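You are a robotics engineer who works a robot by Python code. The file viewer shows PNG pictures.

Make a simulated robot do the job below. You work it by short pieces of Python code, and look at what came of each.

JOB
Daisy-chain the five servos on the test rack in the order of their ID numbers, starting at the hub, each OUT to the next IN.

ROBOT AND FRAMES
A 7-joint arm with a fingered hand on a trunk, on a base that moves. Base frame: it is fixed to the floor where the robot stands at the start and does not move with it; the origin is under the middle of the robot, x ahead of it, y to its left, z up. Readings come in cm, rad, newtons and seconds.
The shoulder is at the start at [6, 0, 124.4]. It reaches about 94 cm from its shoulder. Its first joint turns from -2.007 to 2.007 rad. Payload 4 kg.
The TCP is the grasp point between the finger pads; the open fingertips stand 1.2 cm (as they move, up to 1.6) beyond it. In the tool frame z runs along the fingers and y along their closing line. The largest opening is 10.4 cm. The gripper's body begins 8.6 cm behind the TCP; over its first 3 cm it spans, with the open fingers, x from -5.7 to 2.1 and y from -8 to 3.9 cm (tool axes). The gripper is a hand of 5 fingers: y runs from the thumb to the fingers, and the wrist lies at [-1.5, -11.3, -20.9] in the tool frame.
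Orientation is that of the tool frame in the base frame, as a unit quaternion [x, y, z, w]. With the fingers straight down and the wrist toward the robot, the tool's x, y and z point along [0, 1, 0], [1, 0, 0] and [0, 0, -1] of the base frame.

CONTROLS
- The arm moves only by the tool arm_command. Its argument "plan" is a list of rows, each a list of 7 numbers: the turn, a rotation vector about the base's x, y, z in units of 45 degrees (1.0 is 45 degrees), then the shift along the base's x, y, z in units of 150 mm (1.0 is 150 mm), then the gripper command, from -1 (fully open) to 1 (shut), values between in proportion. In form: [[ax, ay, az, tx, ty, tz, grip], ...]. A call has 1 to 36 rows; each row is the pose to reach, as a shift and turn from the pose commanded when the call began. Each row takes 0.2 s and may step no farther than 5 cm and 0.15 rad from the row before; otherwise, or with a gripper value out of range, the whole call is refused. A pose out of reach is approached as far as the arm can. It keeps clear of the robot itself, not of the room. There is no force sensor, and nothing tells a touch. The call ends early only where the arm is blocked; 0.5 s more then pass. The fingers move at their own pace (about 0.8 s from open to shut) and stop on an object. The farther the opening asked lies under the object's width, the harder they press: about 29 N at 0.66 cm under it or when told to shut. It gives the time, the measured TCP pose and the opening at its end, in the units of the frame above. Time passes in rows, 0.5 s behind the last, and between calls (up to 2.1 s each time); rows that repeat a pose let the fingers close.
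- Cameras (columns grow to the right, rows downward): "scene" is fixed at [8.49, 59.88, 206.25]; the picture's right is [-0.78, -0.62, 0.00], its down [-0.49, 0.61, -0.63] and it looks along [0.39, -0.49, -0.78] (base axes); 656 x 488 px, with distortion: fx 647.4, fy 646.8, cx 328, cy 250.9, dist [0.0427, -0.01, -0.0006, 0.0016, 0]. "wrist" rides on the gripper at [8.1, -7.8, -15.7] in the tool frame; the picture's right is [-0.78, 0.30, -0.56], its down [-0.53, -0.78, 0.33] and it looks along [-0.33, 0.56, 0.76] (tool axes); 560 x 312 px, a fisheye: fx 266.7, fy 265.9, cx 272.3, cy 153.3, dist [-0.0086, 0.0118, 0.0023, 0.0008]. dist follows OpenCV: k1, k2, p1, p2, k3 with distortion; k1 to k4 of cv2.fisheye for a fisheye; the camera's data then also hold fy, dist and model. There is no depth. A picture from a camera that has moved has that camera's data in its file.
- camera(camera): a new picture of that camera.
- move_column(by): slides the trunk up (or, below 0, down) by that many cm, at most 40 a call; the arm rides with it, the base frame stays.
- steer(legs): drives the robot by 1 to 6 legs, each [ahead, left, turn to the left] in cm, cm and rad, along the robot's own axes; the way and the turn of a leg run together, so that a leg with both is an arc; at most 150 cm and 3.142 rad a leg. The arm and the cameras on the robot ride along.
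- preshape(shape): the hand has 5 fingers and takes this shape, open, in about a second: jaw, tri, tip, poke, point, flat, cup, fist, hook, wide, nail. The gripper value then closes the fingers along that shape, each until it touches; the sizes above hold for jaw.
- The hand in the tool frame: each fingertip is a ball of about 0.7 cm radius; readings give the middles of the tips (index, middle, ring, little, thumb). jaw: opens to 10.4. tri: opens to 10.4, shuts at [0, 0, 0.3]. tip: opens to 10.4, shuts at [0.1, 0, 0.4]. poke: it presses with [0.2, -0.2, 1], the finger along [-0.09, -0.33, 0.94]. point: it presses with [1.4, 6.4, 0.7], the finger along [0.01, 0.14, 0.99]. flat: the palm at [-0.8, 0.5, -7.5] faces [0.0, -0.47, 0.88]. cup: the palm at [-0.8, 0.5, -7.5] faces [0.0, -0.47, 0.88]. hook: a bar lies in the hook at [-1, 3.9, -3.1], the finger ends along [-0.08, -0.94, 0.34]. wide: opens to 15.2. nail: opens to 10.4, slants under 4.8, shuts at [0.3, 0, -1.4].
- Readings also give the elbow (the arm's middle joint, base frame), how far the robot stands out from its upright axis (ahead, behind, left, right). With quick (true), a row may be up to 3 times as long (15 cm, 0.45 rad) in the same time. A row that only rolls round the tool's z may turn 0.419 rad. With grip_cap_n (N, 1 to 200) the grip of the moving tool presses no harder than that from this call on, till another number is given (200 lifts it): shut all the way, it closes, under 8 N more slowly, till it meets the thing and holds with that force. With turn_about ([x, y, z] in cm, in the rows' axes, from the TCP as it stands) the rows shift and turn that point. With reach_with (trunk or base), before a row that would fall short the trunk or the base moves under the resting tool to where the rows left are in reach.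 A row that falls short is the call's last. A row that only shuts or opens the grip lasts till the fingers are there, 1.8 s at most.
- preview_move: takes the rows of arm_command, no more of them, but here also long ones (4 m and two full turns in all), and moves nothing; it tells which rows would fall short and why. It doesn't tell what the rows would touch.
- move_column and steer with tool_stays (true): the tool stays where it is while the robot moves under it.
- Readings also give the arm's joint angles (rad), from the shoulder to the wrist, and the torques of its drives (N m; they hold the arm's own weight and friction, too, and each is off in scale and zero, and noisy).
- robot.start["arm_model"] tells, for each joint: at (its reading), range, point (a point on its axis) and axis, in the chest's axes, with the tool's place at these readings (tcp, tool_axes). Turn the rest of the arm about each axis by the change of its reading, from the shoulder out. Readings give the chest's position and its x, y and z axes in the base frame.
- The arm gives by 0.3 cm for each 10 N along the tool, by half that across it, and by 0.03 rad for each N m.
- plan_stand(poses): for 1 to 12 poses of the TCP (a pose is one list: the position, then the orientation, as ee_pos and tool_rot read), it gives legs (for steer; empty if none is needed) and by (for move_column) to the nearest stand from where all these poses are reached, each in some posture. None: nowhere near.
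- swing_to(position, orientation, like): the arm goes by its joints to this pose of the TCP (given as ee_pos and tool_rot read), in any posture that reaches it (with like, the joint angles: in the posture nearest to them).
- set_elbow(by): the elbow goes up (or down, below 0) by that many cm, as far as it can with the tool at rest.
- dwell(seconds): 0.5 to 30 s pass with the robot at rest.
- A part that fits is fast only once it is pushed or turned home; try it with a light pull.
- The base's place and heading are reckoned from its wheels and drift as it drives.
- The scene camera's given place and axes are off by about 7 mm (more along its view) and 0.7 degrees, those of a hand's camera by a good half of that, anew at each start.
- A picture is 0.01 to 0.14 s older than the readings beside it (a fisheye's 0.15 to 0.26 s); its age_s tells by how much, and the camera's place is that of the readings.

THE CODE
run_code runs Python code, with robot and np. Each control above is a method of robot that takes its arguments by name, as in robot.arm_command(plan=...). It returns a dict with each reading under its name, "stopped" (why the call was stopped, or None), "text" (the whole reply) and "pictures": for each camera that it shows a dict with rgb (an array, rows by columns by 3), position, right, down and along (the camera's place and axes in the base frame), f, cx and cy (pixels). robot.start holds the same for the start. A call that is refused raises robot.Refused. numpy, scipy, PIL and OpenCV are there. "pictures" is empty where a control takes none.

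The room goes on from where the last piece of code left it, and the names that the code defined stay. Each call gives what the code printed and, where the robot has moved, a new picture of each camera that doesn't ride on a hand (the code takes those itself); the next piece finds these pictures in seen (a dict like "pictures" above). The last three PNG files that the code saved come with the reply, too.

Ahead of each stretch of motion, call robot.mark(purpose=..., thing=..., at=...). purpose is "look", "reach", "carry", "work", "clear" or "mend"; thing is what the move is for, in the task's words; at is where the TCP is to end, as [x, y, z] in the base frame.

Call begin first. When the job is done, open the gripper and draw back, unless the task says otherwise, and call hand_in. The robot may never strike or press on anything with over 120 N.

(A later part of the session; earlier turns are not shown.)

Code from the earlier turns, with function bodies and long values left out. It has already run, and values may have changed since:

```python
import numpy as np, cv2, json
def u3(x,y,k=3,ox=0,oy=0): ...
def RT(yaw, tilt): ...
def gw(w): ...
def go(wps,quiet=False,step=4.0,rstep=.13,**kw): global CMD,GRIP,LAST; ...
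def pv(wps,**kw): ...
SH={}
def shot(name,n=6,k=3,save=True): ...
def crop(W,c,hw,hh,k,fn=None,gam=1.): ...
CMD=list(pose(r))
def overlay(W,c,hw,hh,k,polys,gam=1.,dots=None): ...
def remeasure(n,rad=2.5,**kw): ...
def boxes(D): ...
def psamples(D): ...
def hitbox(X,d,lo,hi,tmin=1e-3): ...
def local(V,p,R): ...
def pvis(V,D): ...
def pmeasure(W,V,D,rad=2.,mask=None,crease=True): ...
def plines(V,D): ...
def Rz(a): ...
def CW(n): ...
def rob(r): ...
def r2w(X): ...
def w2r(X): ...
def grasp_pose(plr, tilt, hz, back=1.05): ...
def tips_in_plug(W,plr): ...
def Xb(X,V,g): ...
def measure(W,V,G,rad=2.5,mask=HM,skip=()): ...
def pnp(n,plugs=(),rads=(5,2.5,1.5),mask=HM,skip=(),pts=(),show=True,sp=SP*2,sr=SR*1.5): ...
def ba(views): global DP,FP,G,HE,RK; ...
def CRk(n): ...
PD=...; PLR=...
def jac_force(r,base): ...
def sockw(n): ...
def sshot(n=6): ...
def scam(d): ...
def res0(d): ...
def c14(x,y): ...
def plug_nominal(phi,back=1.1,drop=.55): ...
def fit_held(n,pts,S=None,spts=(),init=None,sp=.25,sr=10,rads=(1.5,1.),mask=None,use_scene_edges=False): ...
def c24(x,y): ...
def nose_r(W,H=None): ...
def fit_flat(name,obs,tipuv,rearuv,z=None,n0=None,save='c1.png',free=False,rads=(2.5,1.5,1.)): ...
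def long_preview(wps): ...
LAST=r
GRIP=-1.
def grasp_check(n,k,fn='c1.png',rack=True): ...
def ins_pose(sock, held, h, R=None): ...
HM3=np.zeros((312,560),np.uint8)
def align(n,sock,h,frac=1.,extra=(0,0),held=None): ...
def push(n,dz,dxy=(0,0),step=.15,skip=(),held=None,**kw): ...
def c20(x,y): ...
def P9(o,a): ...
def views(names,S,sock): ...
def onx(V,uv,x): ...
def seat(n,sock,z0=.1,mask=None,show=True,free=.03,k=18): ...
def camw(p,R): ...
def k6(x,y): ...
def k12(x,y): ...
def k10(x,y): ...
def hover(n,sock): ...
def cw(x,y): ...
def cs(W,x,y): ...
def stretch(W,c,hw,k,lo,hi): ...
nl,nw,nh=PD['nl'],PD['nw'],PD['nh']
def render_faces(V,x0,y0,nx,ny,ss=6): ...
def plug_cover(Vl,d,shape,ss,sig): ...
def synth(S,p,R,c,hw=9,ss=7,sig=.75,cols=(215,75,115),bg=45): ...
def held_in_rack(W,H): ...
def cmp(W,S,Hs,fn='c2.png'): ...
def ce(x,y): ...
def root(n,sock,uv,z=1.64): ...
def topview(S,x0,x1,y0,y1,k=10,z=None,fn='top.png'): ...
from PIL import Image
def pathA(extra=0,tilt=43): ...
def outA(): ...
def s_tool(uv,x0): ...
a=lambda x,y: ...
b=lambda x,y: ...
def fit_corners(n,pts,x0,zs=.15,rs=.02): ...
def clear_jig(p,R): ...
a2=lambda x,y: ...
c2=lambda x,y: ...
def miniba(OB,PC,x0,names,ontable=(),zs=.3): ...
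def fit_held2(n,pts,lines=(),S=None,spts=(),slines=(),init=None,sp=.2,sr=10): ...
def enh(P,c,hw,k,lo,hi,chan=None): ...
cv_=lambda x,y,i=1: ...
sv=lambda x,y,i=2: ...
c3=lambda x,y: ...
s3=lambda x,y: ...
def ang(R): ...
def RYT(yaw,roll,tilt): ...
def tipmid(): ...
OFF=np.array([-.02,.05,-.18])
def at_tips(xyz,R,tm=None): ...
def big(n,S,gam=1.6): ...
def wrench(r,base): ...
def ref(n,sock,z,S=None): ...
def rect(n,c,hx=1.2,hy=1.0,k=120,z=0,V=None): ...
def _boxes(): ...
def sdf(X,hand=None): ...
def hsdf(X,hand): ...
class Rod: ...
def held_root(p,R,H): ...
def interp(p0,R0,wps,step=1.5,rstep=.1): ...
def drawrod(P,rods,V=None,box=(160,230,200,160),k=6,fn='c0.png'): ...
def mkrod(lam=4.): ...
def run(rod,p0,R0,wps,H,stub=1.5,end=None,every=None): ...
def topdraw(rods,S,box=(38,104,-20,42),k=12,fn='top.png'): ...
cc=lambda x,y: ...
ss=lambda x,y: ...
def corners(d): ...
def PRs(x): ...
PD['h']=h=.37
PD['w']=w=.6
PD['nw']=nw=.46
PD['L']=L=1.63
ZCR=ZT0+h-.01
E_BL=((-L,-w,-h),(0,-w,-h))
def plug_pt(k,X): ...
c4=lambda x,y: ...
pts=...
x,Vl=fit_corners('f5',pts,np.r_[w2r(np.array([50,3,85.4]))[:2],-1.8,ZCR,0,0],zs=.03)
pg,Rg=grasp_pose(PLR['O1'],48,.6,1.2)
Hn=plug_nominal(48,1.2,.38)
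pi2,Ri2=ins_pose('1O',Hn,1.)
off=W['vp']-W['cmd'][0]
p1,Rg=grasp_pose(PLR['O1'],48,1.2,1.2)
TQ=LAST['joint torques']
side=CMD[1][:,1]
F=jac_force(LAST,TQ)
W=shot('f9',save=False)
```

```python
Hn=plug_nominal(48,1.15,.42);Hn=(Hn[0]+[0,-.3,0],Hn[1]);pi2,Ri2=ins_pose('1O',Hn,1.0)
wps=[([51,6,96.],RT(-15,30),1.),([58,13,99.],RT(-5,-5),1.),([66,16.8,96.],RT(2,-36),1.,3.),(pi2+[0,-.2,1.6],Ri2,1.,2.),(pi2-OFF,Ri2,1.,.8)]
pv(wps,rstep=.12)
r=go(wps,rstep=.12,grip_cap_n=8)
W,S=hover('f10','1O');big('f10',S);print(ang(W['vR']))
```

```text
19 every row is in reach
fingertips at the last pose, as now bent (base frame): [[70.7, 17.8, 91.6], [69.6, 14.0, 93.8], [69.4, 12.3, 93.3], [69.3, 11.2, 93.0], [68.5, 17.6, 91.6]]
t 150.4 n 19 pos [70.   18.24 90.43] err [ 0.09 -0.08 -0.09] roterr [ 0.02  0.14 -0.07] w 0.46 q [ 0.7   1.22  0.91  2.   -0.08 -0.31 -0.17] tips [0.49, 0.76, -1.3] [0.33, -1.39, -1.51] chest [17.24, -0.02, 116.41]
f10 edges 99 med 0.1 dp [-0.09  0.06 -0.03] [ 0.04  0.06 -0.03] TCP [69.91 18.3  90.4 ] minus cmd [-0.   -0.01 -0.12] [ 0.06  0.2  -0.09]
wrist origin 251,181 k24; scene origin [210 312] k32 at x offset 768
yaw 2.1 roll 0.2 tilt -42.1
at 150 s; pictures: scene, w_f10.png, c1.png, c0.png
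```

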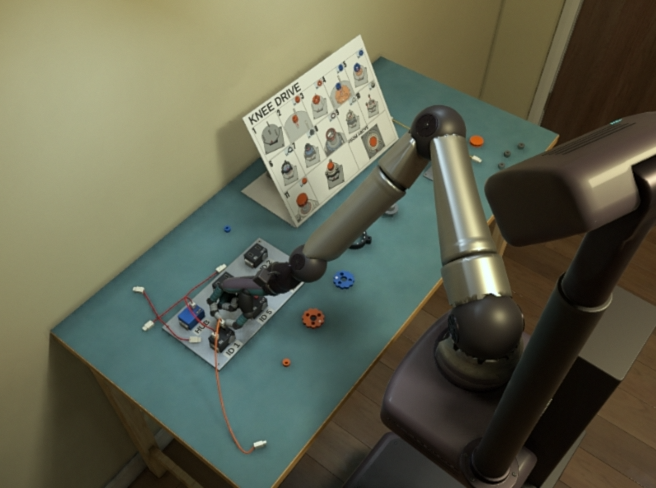

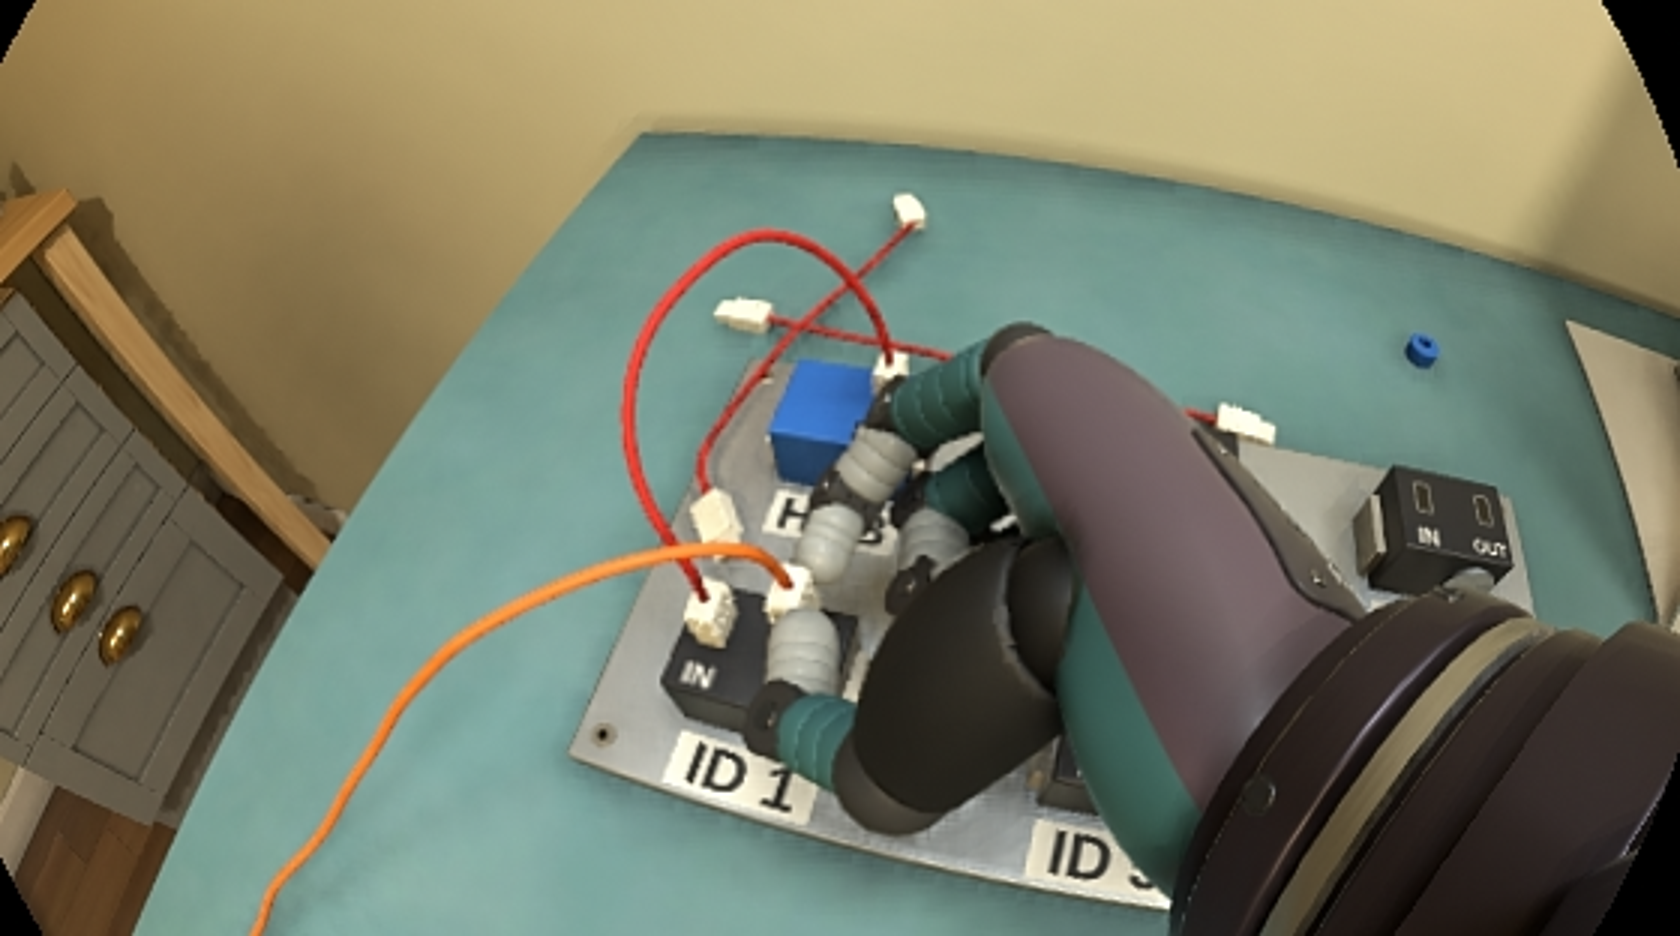

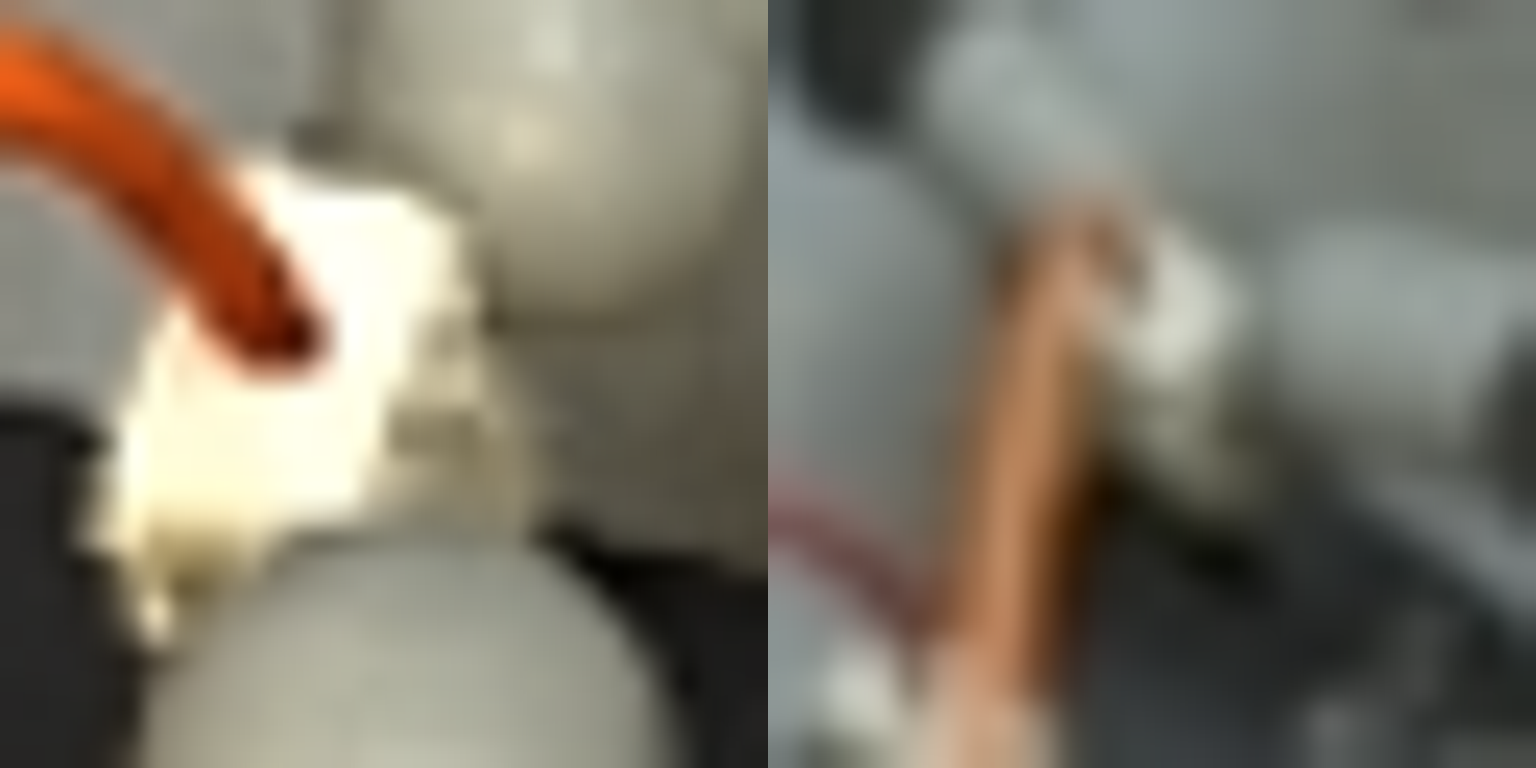

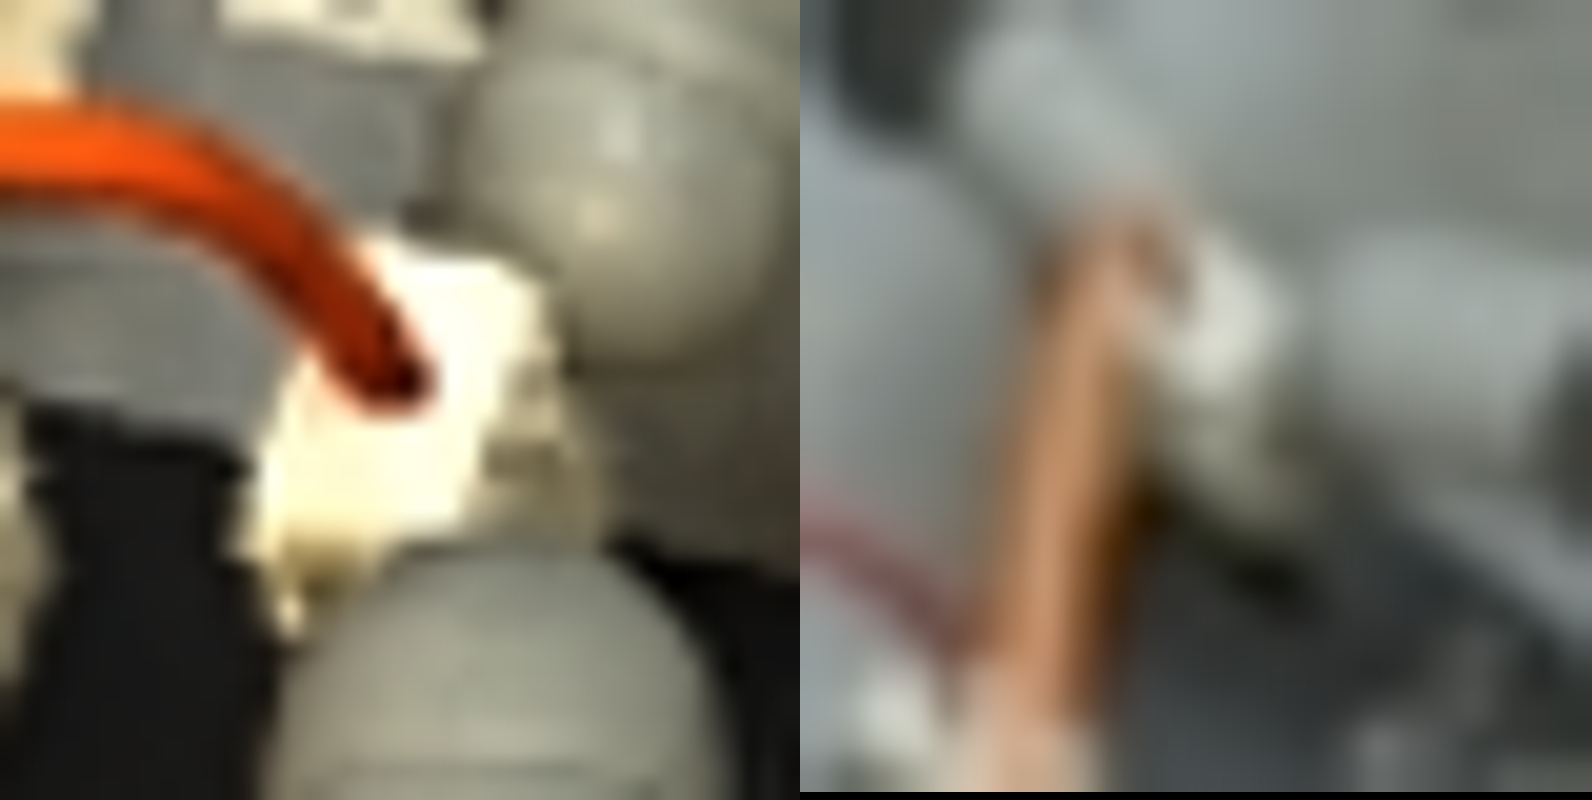

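```python
pts=[((-L,w,h),c3(540,272),.7),((-L,w,-h),c3(360,232),.5),((-L,-w,h),c3(440,558),.9),((-L,-w,-h),c3(238,528),.6),((-L,0,0),c3(392,385),.5),((0,w,h),c3(608,485),.8)]
Hf=fit_held2('f10',pts,[E_BL+(c3(283,635),.7),((-L,w,h),(-L,-w,h),c3(478,455),.5)],S,[((-L,0,0),s3(1180,290),.7),((-L,-w,h),s3(1290,310),.8),((0,-w,-h),s3(1255,545),.8)],init=Hn,sp=.15,sr=6)
W2=shot('f10b',n=16,save=False);S2=sshot(16);c=W['so']+12
Image.fromarray(np.vstack([np.hstack([enh(S2,c,12,26,0,150),enh(S2,c,12,26,-10,35,[.5,.5,-1])]),np.hstack([enh(W2,(265,197),12,26,80,255),enh(W2,(265,197),12,26,5,70,[1,0,-1])])])).save('c0.png')
```

```text
res [ 0.7 -0.3 -1.  -0.6  0.   0.4 -0.1 -0.8  0.3  0.7  0.2  0.3  0.   0.3  0.4  0.6  0.4  0.1  0.1 -0.7]
rot(roll,pitch,yaw) [ 0.32 -2.05 -0.13] sd [0.06 0.06 0.09] [1.75 1.85 1.84]
in rack: shoulder [-4.48  9.24  1.75] nose tip [-4.49  9.22  1.02] axis [-0.01 -0.03 -1.  ] width dir [ 1.   -0.01 -0.01]
tips in plug [-1.23  1.06  0.33 -1.27 -1.09  0.6 ]
at 150 s; pictures: c1.png, c0.png
```

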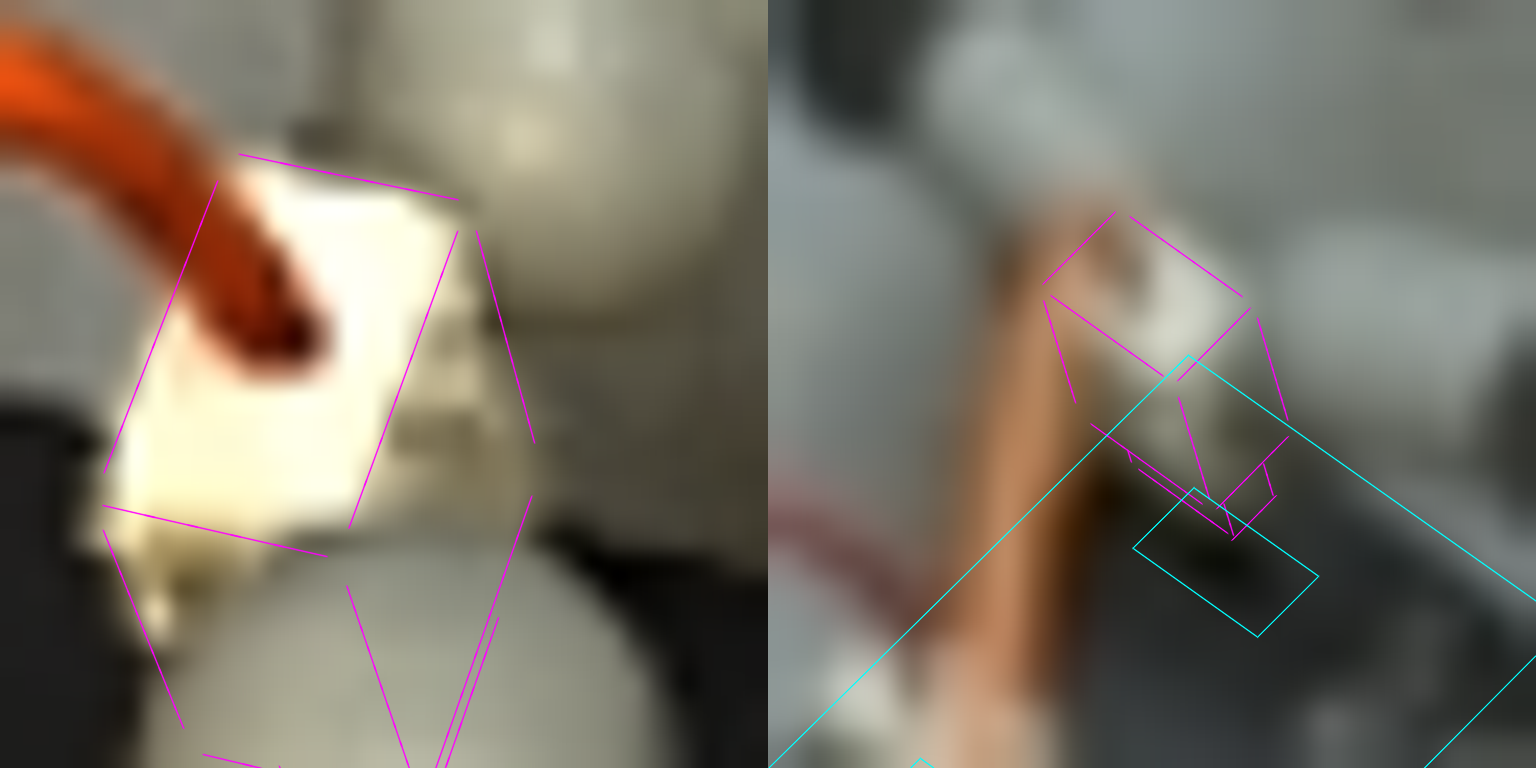

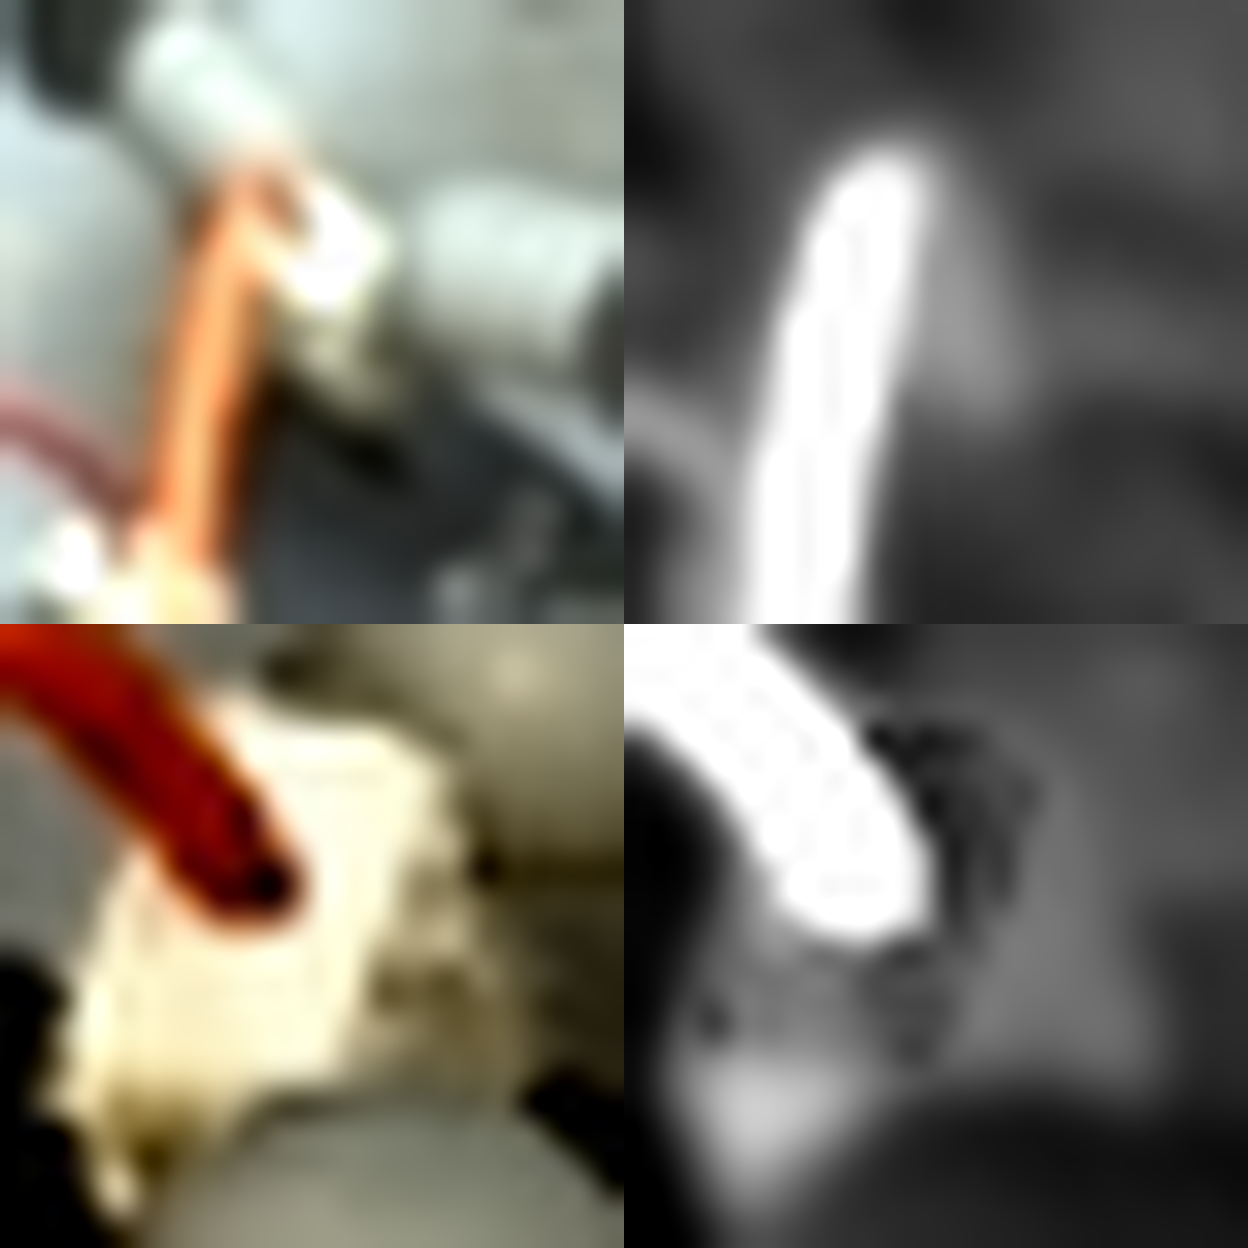

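```python
robot.mark(purpose='work',thing='orange lead plug into ID1 OUT',at=[69.9,18.3,88.6])
p,R=align('f10','1O',.15,.7)
r=go([(p,R,1.,.3)],rstep=.06,grip_cap_n=11);TQ=LAST['joint torques']
W,S=hover('f11','1O');print(nose_r(W,Hf)[0]);ref('f11','1O',.88)
```

```text
turn [ 1.4  -0.18  0.29] nose shift [-0.01 -0.02 -0.87]
t 152.0 n 3 pos [69.77 18.17 89.54] err [-0.12 -0.11 -0.11] roterr [-0.07  0.27 -0.38] w 0.41 q [ 0.72  1.28  0.92  1.99 -0.12 -0.31 -0.18] tips [0.49, 0.76, -1.3] [0.45, -1.36, -1.39] chest [17.24, -0.02, 116.41]
f11 edges 100 med 0.11 dp [ 0.08  0.11 -0.03] [0.06 0.01 0.05] TCP [69.85 18.28 89.51] minus cmd [-0.05 -0.   -0.14] [-0.    0.28 -0.33]
wrist origin 251,181 k24; scene origin [210 312] k32 at x offset 768
[-4.55  9.21  0.13]
at 153 s; pictures: scene, w_f11.png, c1.png
```

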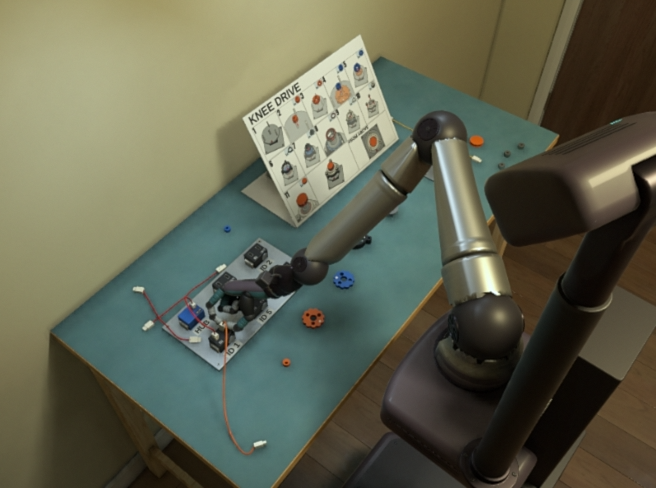

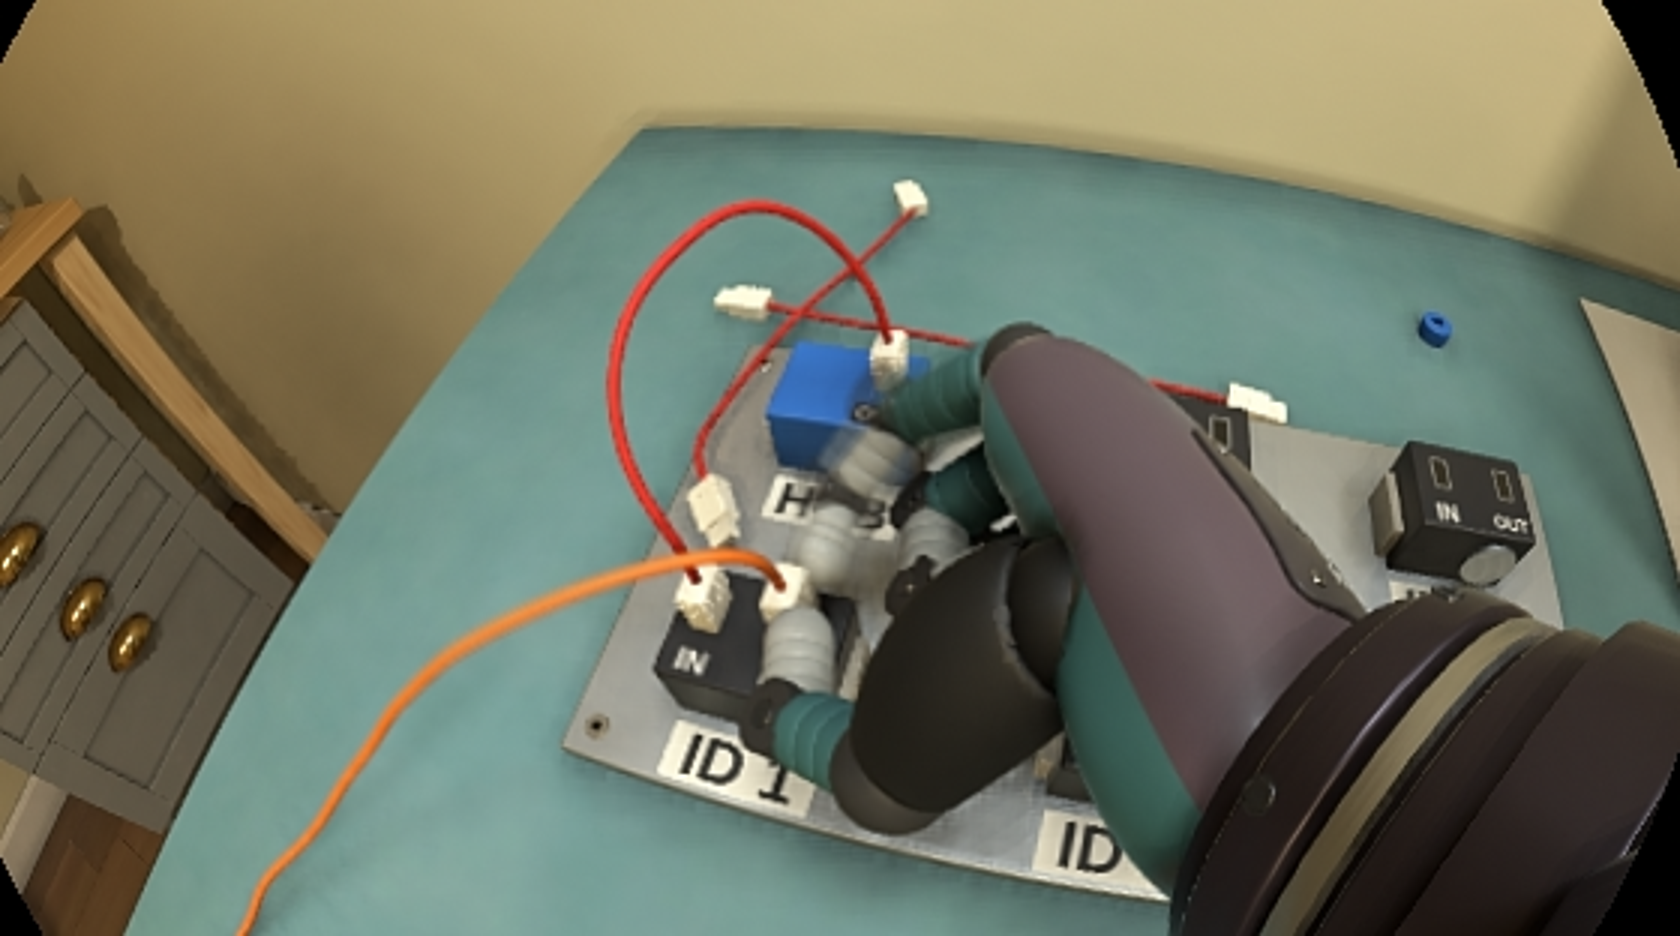

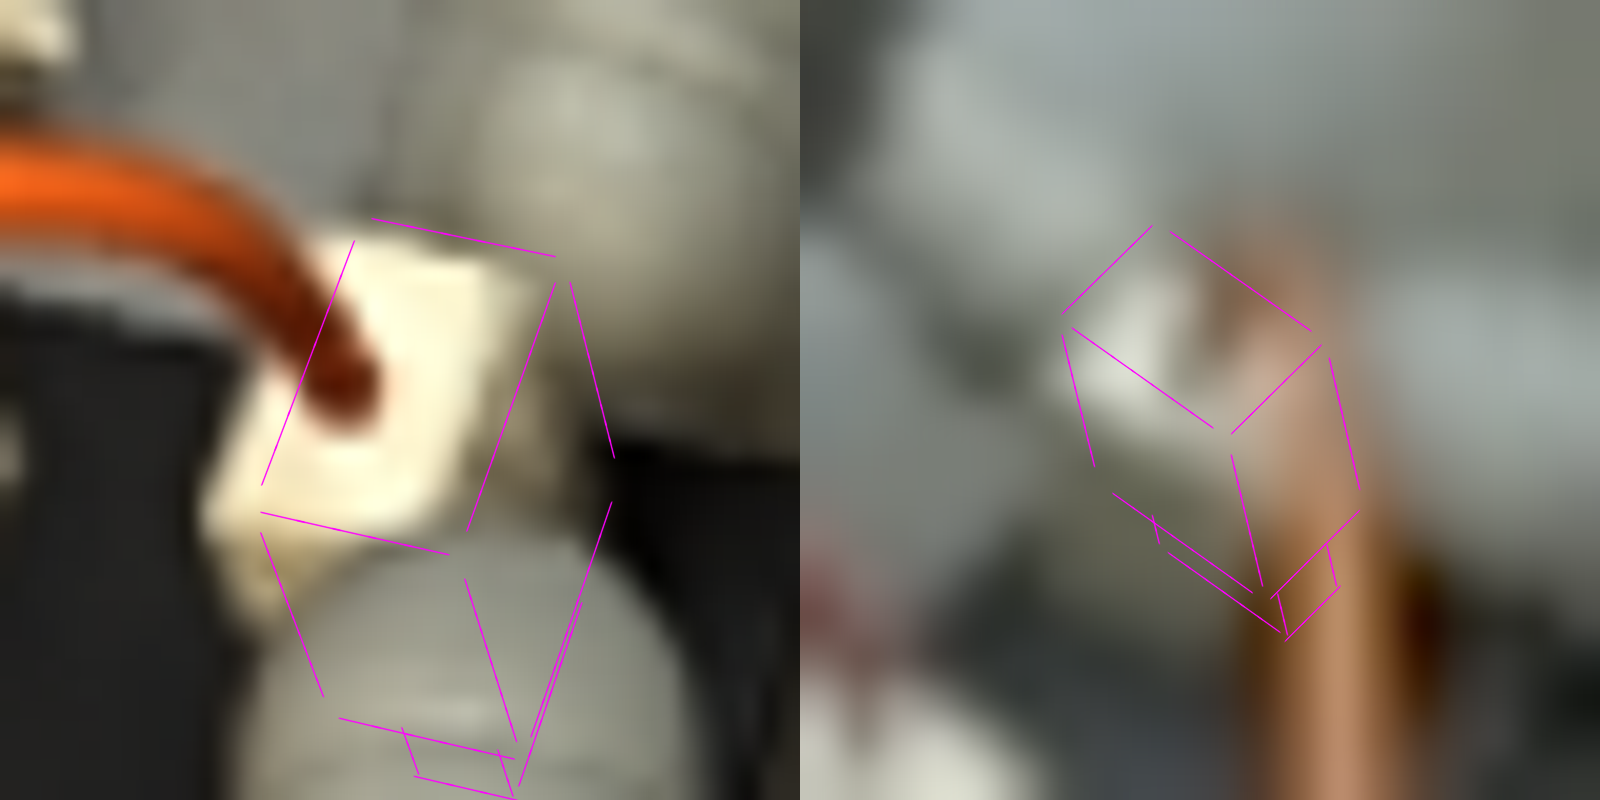

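```python
A=[robot.camera(camera='wrist') for i in range(6)]
for a_ in A: print(a_.get('clock'),a_.get('gripper_width'),a_.get('fingertips',[None])[0],a_['pictures']['wrist']['age_s'])
Image.fromarray(np.hstack([np.array(crop(a_['pictures']['wrist'],(272,185),22,34,6,gam=1.2)) for a_ in A])).save('c1.png');print(A[-1]['text'])
```

```text
None None None 0.171
None None None 0.171
None None None 0.171
None None None 0.171
None None None 0.171
None None None 0.171
taken
at 153 s; pictures: c1.png
```

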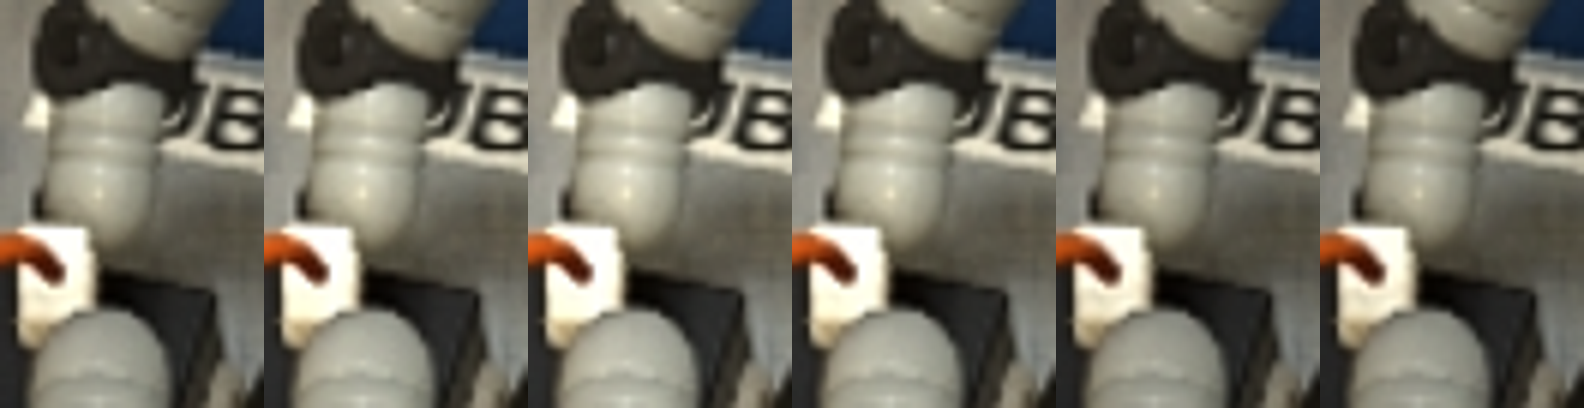

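```python
def tips_now():
    r=robot.preview_move(plan=[[0,0,0,0,0,0,GRIP]]);X=np.array(r['fingertips at the last pose, as now bent (base frame)']);return (X-CMD[0])@CMD[1]
print(tips_now())
W,S=hover('f12','1O');W['tips']=tips_now();big('f12',S)
```

```text
[[ 1.05  0.61 -1.13]
 [-0.96 -0.28 -5.65]
 [-2.6  -0.46 -6.52]
 [-3.81 -0.61 -6.98]
 [ 0.34 -1.52 -1.26]]
f12 edges 92 med 0.12 dp [ 0.04  0.14 -0.01] [ 0.05 -0.01  0.02] TCP [69.81 18.31 89.53] minus cmd [-0.08  0.03 -0.12] [-0.02  0.26 -0.36]
wrist origin 251,181 k24; scene origin [210 312] k32 at x offset 768
at 153 s; pictures: scene, w_f12.png, c1.png, c0.png
```

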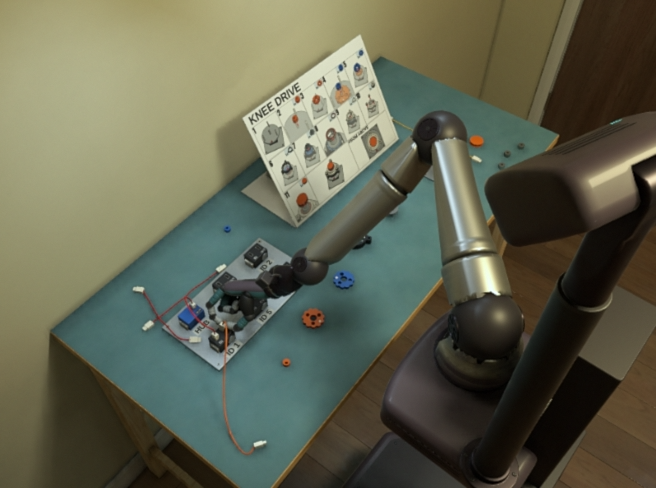

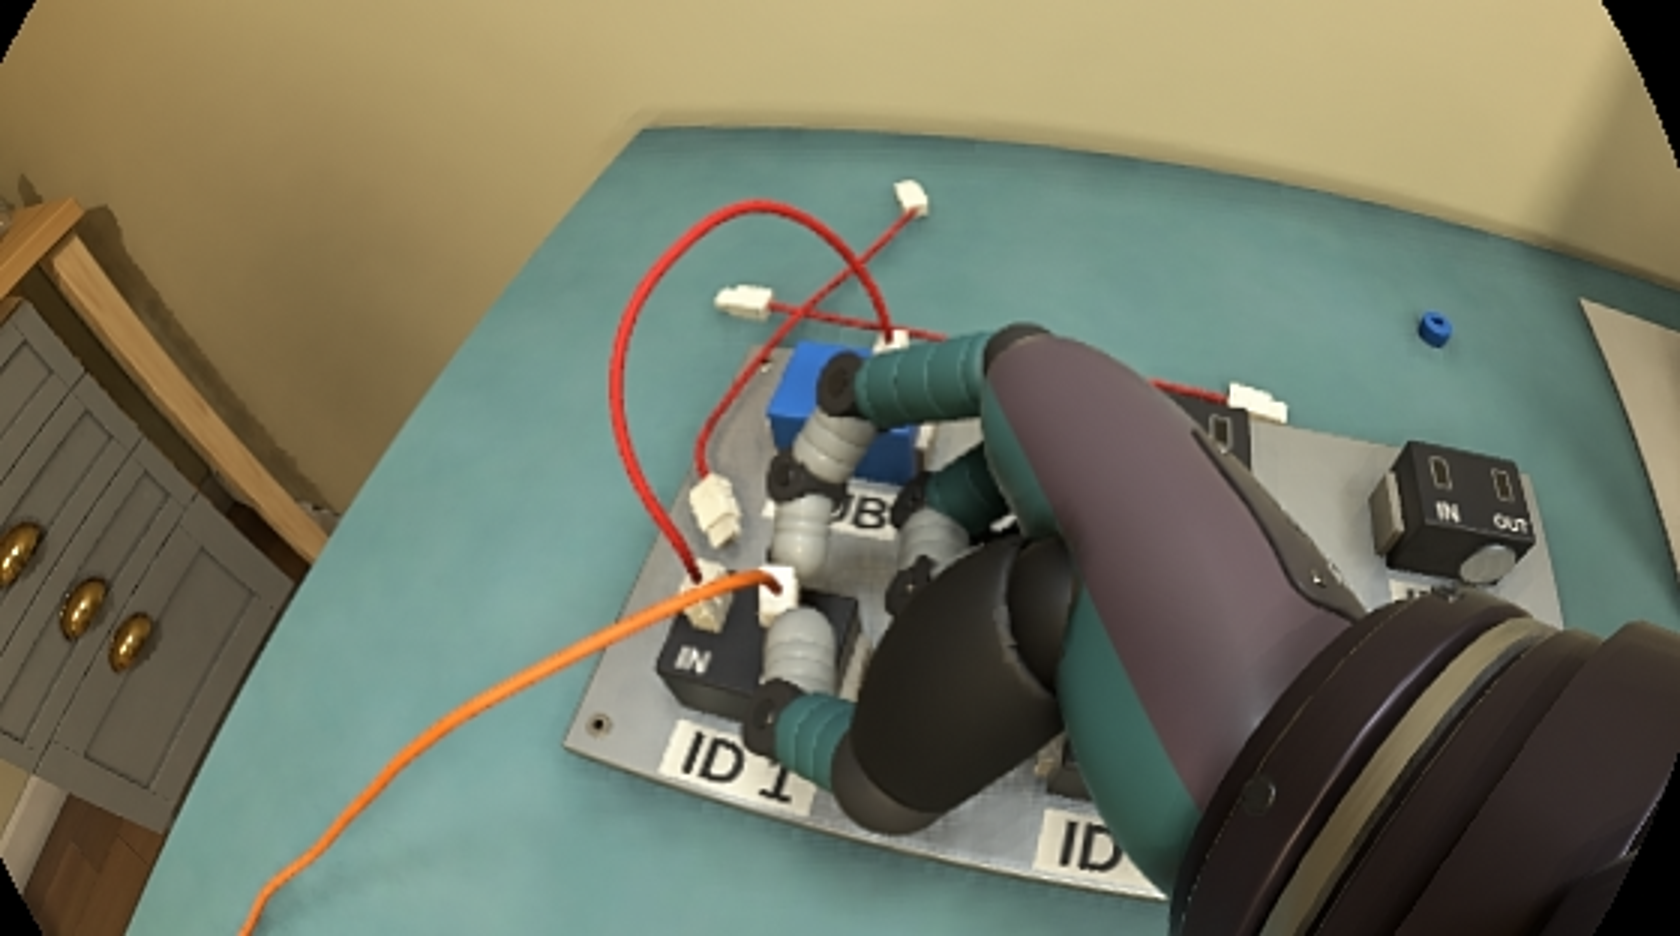

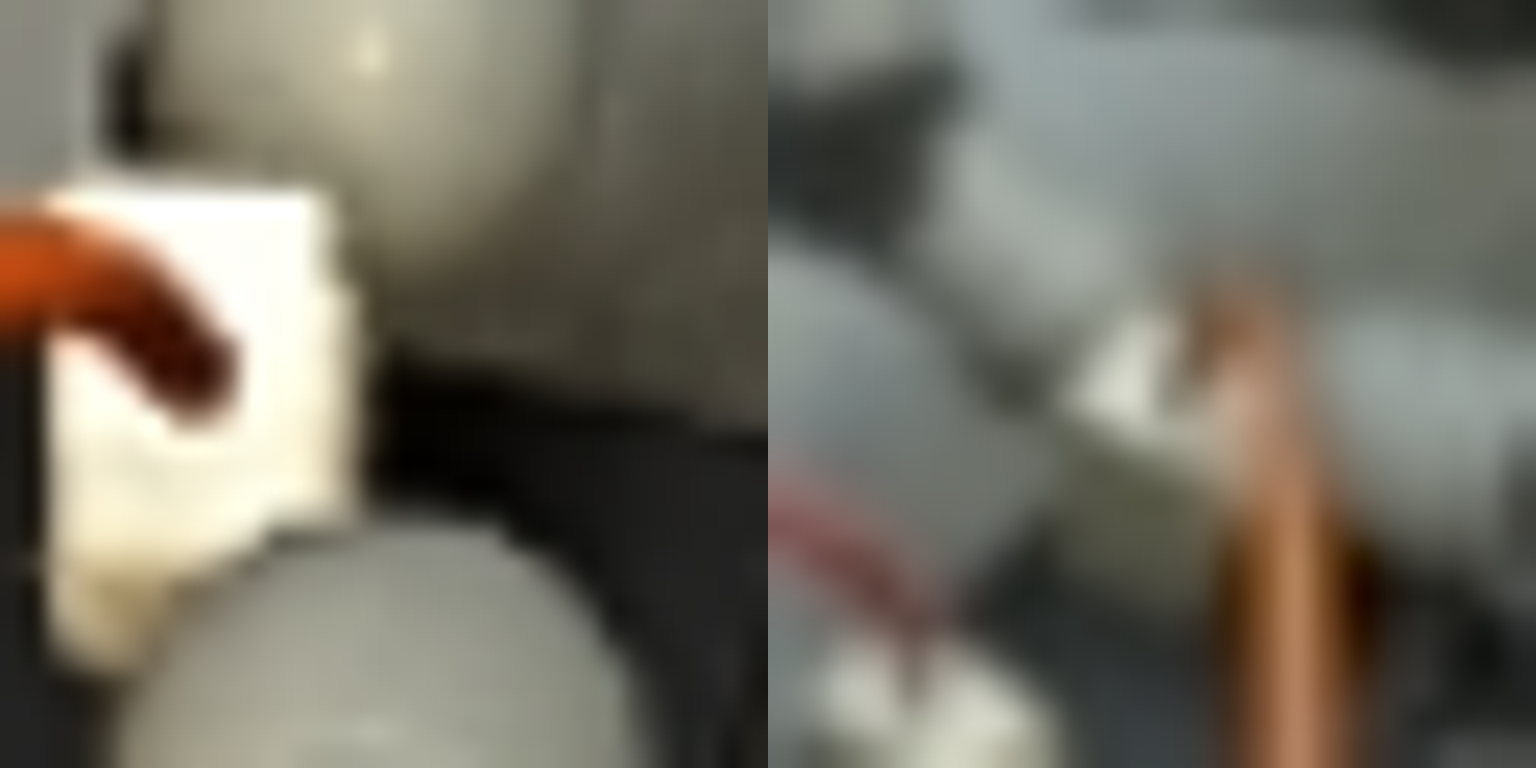

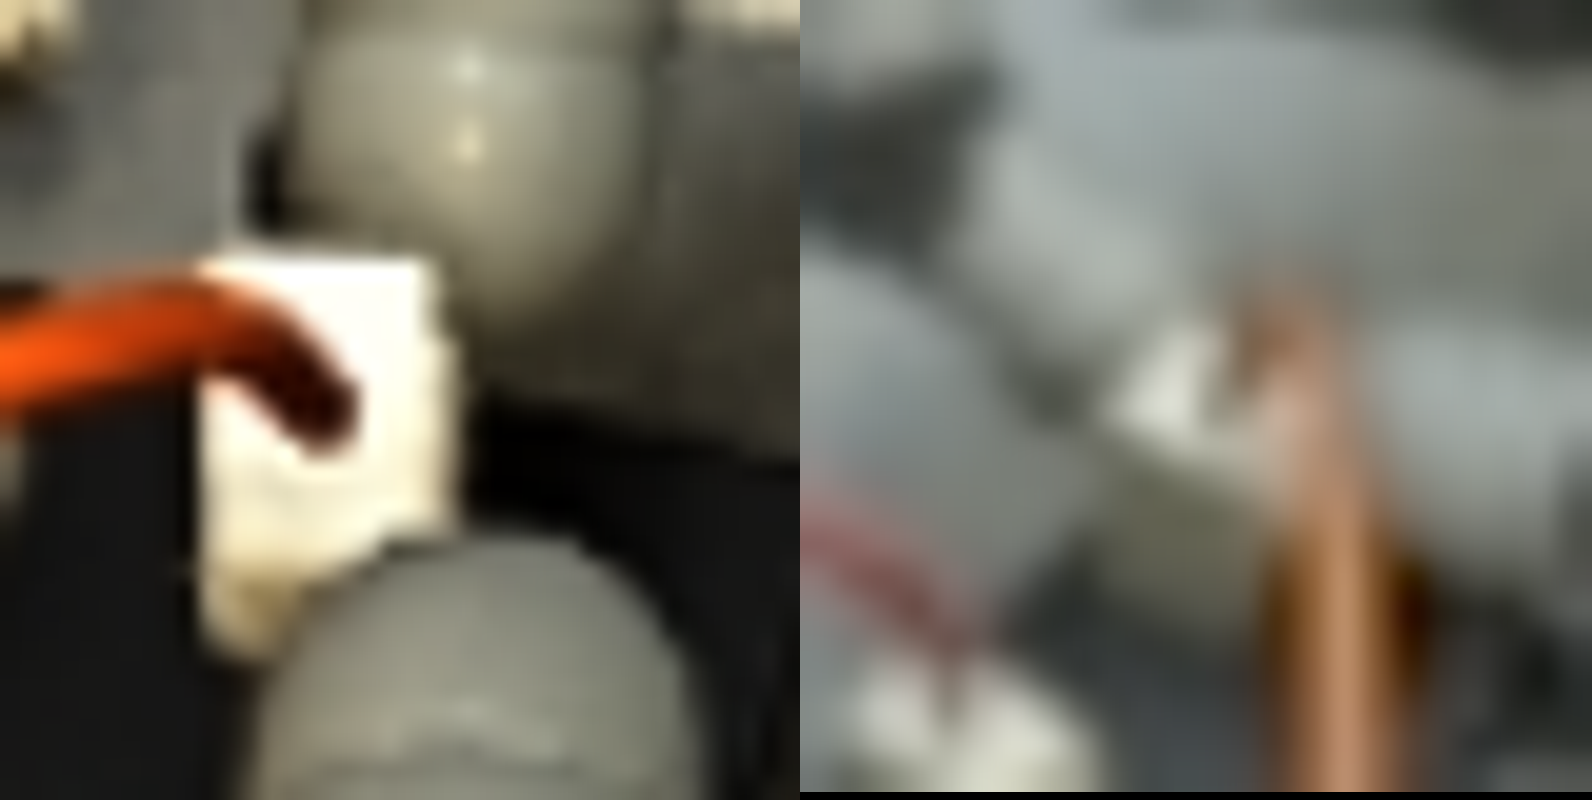

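```python
pts=[((-L,w,h),c3(437,258),.5),((-L,w,-h),c3(205,245),.5),((-L,-w,-h),c3(198,565),.6),((-L,0,0),c3(325,415),.5)]
Hf2=fit_held2('f12',pts,[E_BL+(c3(208,645),.5),((-L,w,h),(-L,-w,h),c3(432,500),.6),((0,w,h),(0,-w,h),c3(468,480),.6)],S,[((-L,w,-h),s3(1100,410),.6),((-L,w,h),s3(1195,318),.7),((0,w,-h),s3(1092,565),.7)],slines=[((0,w,-h),(0,-w,-h),s3(1215,640),.7),((-L,w,-h),(-L,-w,-h),s3(1240,490),.6)],init=Hf,sp=.25,sr=20)
print(Hf2)
```

```text
res [-0.1 -0.2  1.8  0.3 -0.2  0.6 -0.8 -0.2  0.9 -1.  -0.8  0.3  0.4 -1.3  0.6  0.3 -0.2  1.   0.5]
rot(roll,pitch,yaw) [-14.17   7.13   6.69] sd [0.06 0.1  0.08] [1.68 1.6  3.51]
in rack: shoulder [-4.6   9.68  1.  ] nose tip [-4.53  9.77  0.27] axis [ 0.1   0.12 -0.99] width dir [0.96 0.23 0.12]
tips in plug [-1.3   1.02  0.31 -1.2  -1.22  0.41]
(array([ 0.26, -0.32,  0.03]), array([[-0.59,  0.25, -0.77],
       [ 0.1 ,  0.96,  0.25],
       [ 0.8 ,  0.07, -0.59]]))
at 153 s; pictures: c1.png
```

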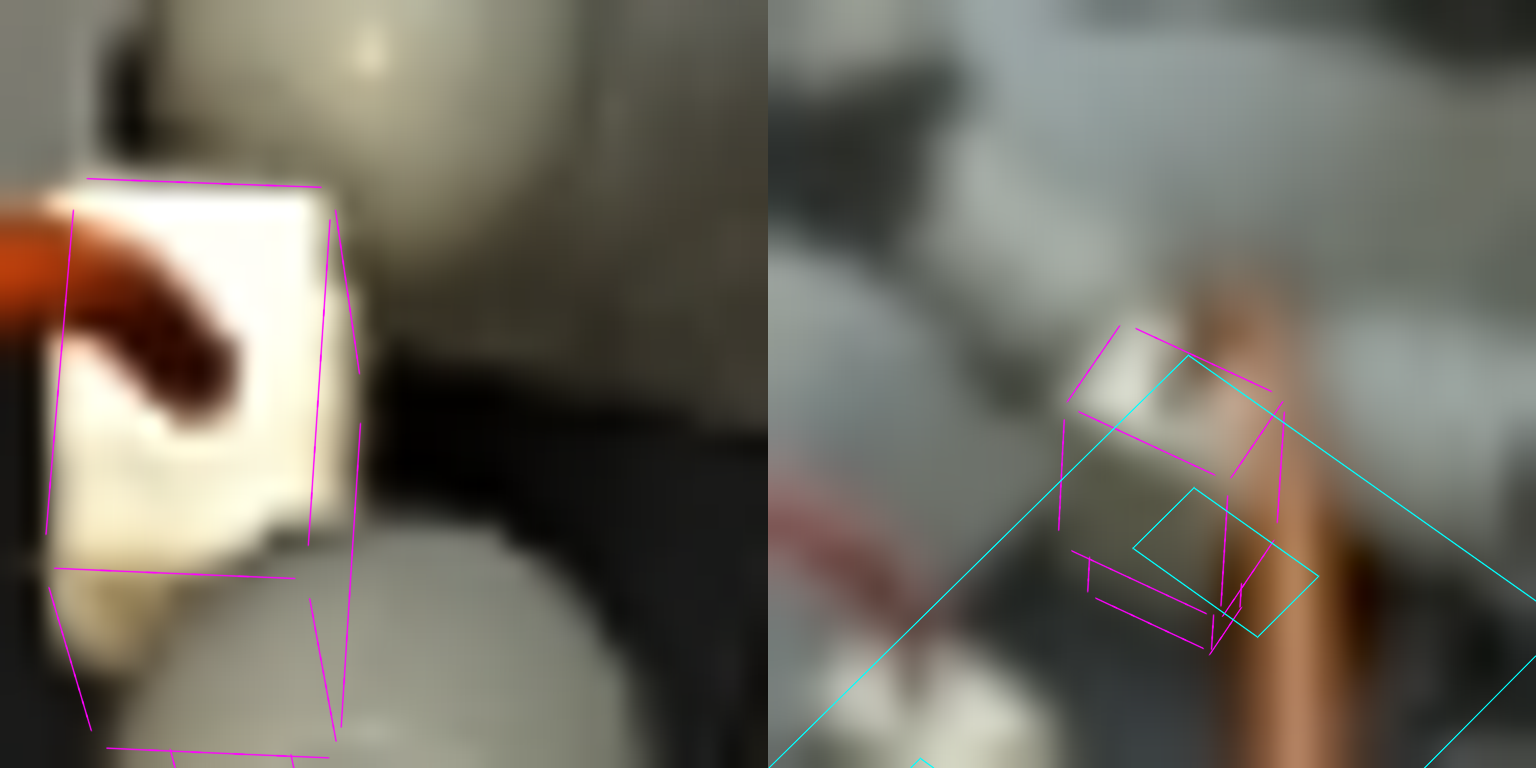

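```python
p,R=align('f12','1O',.35,1.)
r=go([(p,R,1.,.3)],rstep=.06);TQ=LAST['joint torques']
W,S=hover('f13','1O');print(nose_r(W,Hf2)[0],ang(W['vR']));ref('f13','1O',1.08);big('f13',S)
```

```text
turn [ -6.7    6.22 -13.8 ] nose shift [ 0.05 -0.57  0.08]
t 154.2 n 5 pos [69.76 17.8  89.57] err [-0.17  0.08 -0.17] roterr [ 0.24  0.34 -0.22] w 0.29 q [ 0.48  1.04  0.77  2.05  0.28 -0.48 -0.09] tips [0.52, 0.6, -1.26] [0.57, -1.46, -1.36] chest [17.24, 0.02, 116.4]
f13 edges 125 med 0.13 dp [ 0.05  0.06 -0.02] [ 0.1  -0.06  0.22] TCP [69.81 17.86 89.55] minus cmd [-0.12  0.14 -0.19] [0.34 0.27 0.  ]
wrist origin 251,181 k24; scene origin [210 312] k32 at x offset 768
[-4.54  9.31  0.28] yaw -11.6 roll 5.8 tilt -36.5
at 154 s; pictures: scene, w_f13.png, c1.png, c0.png
```

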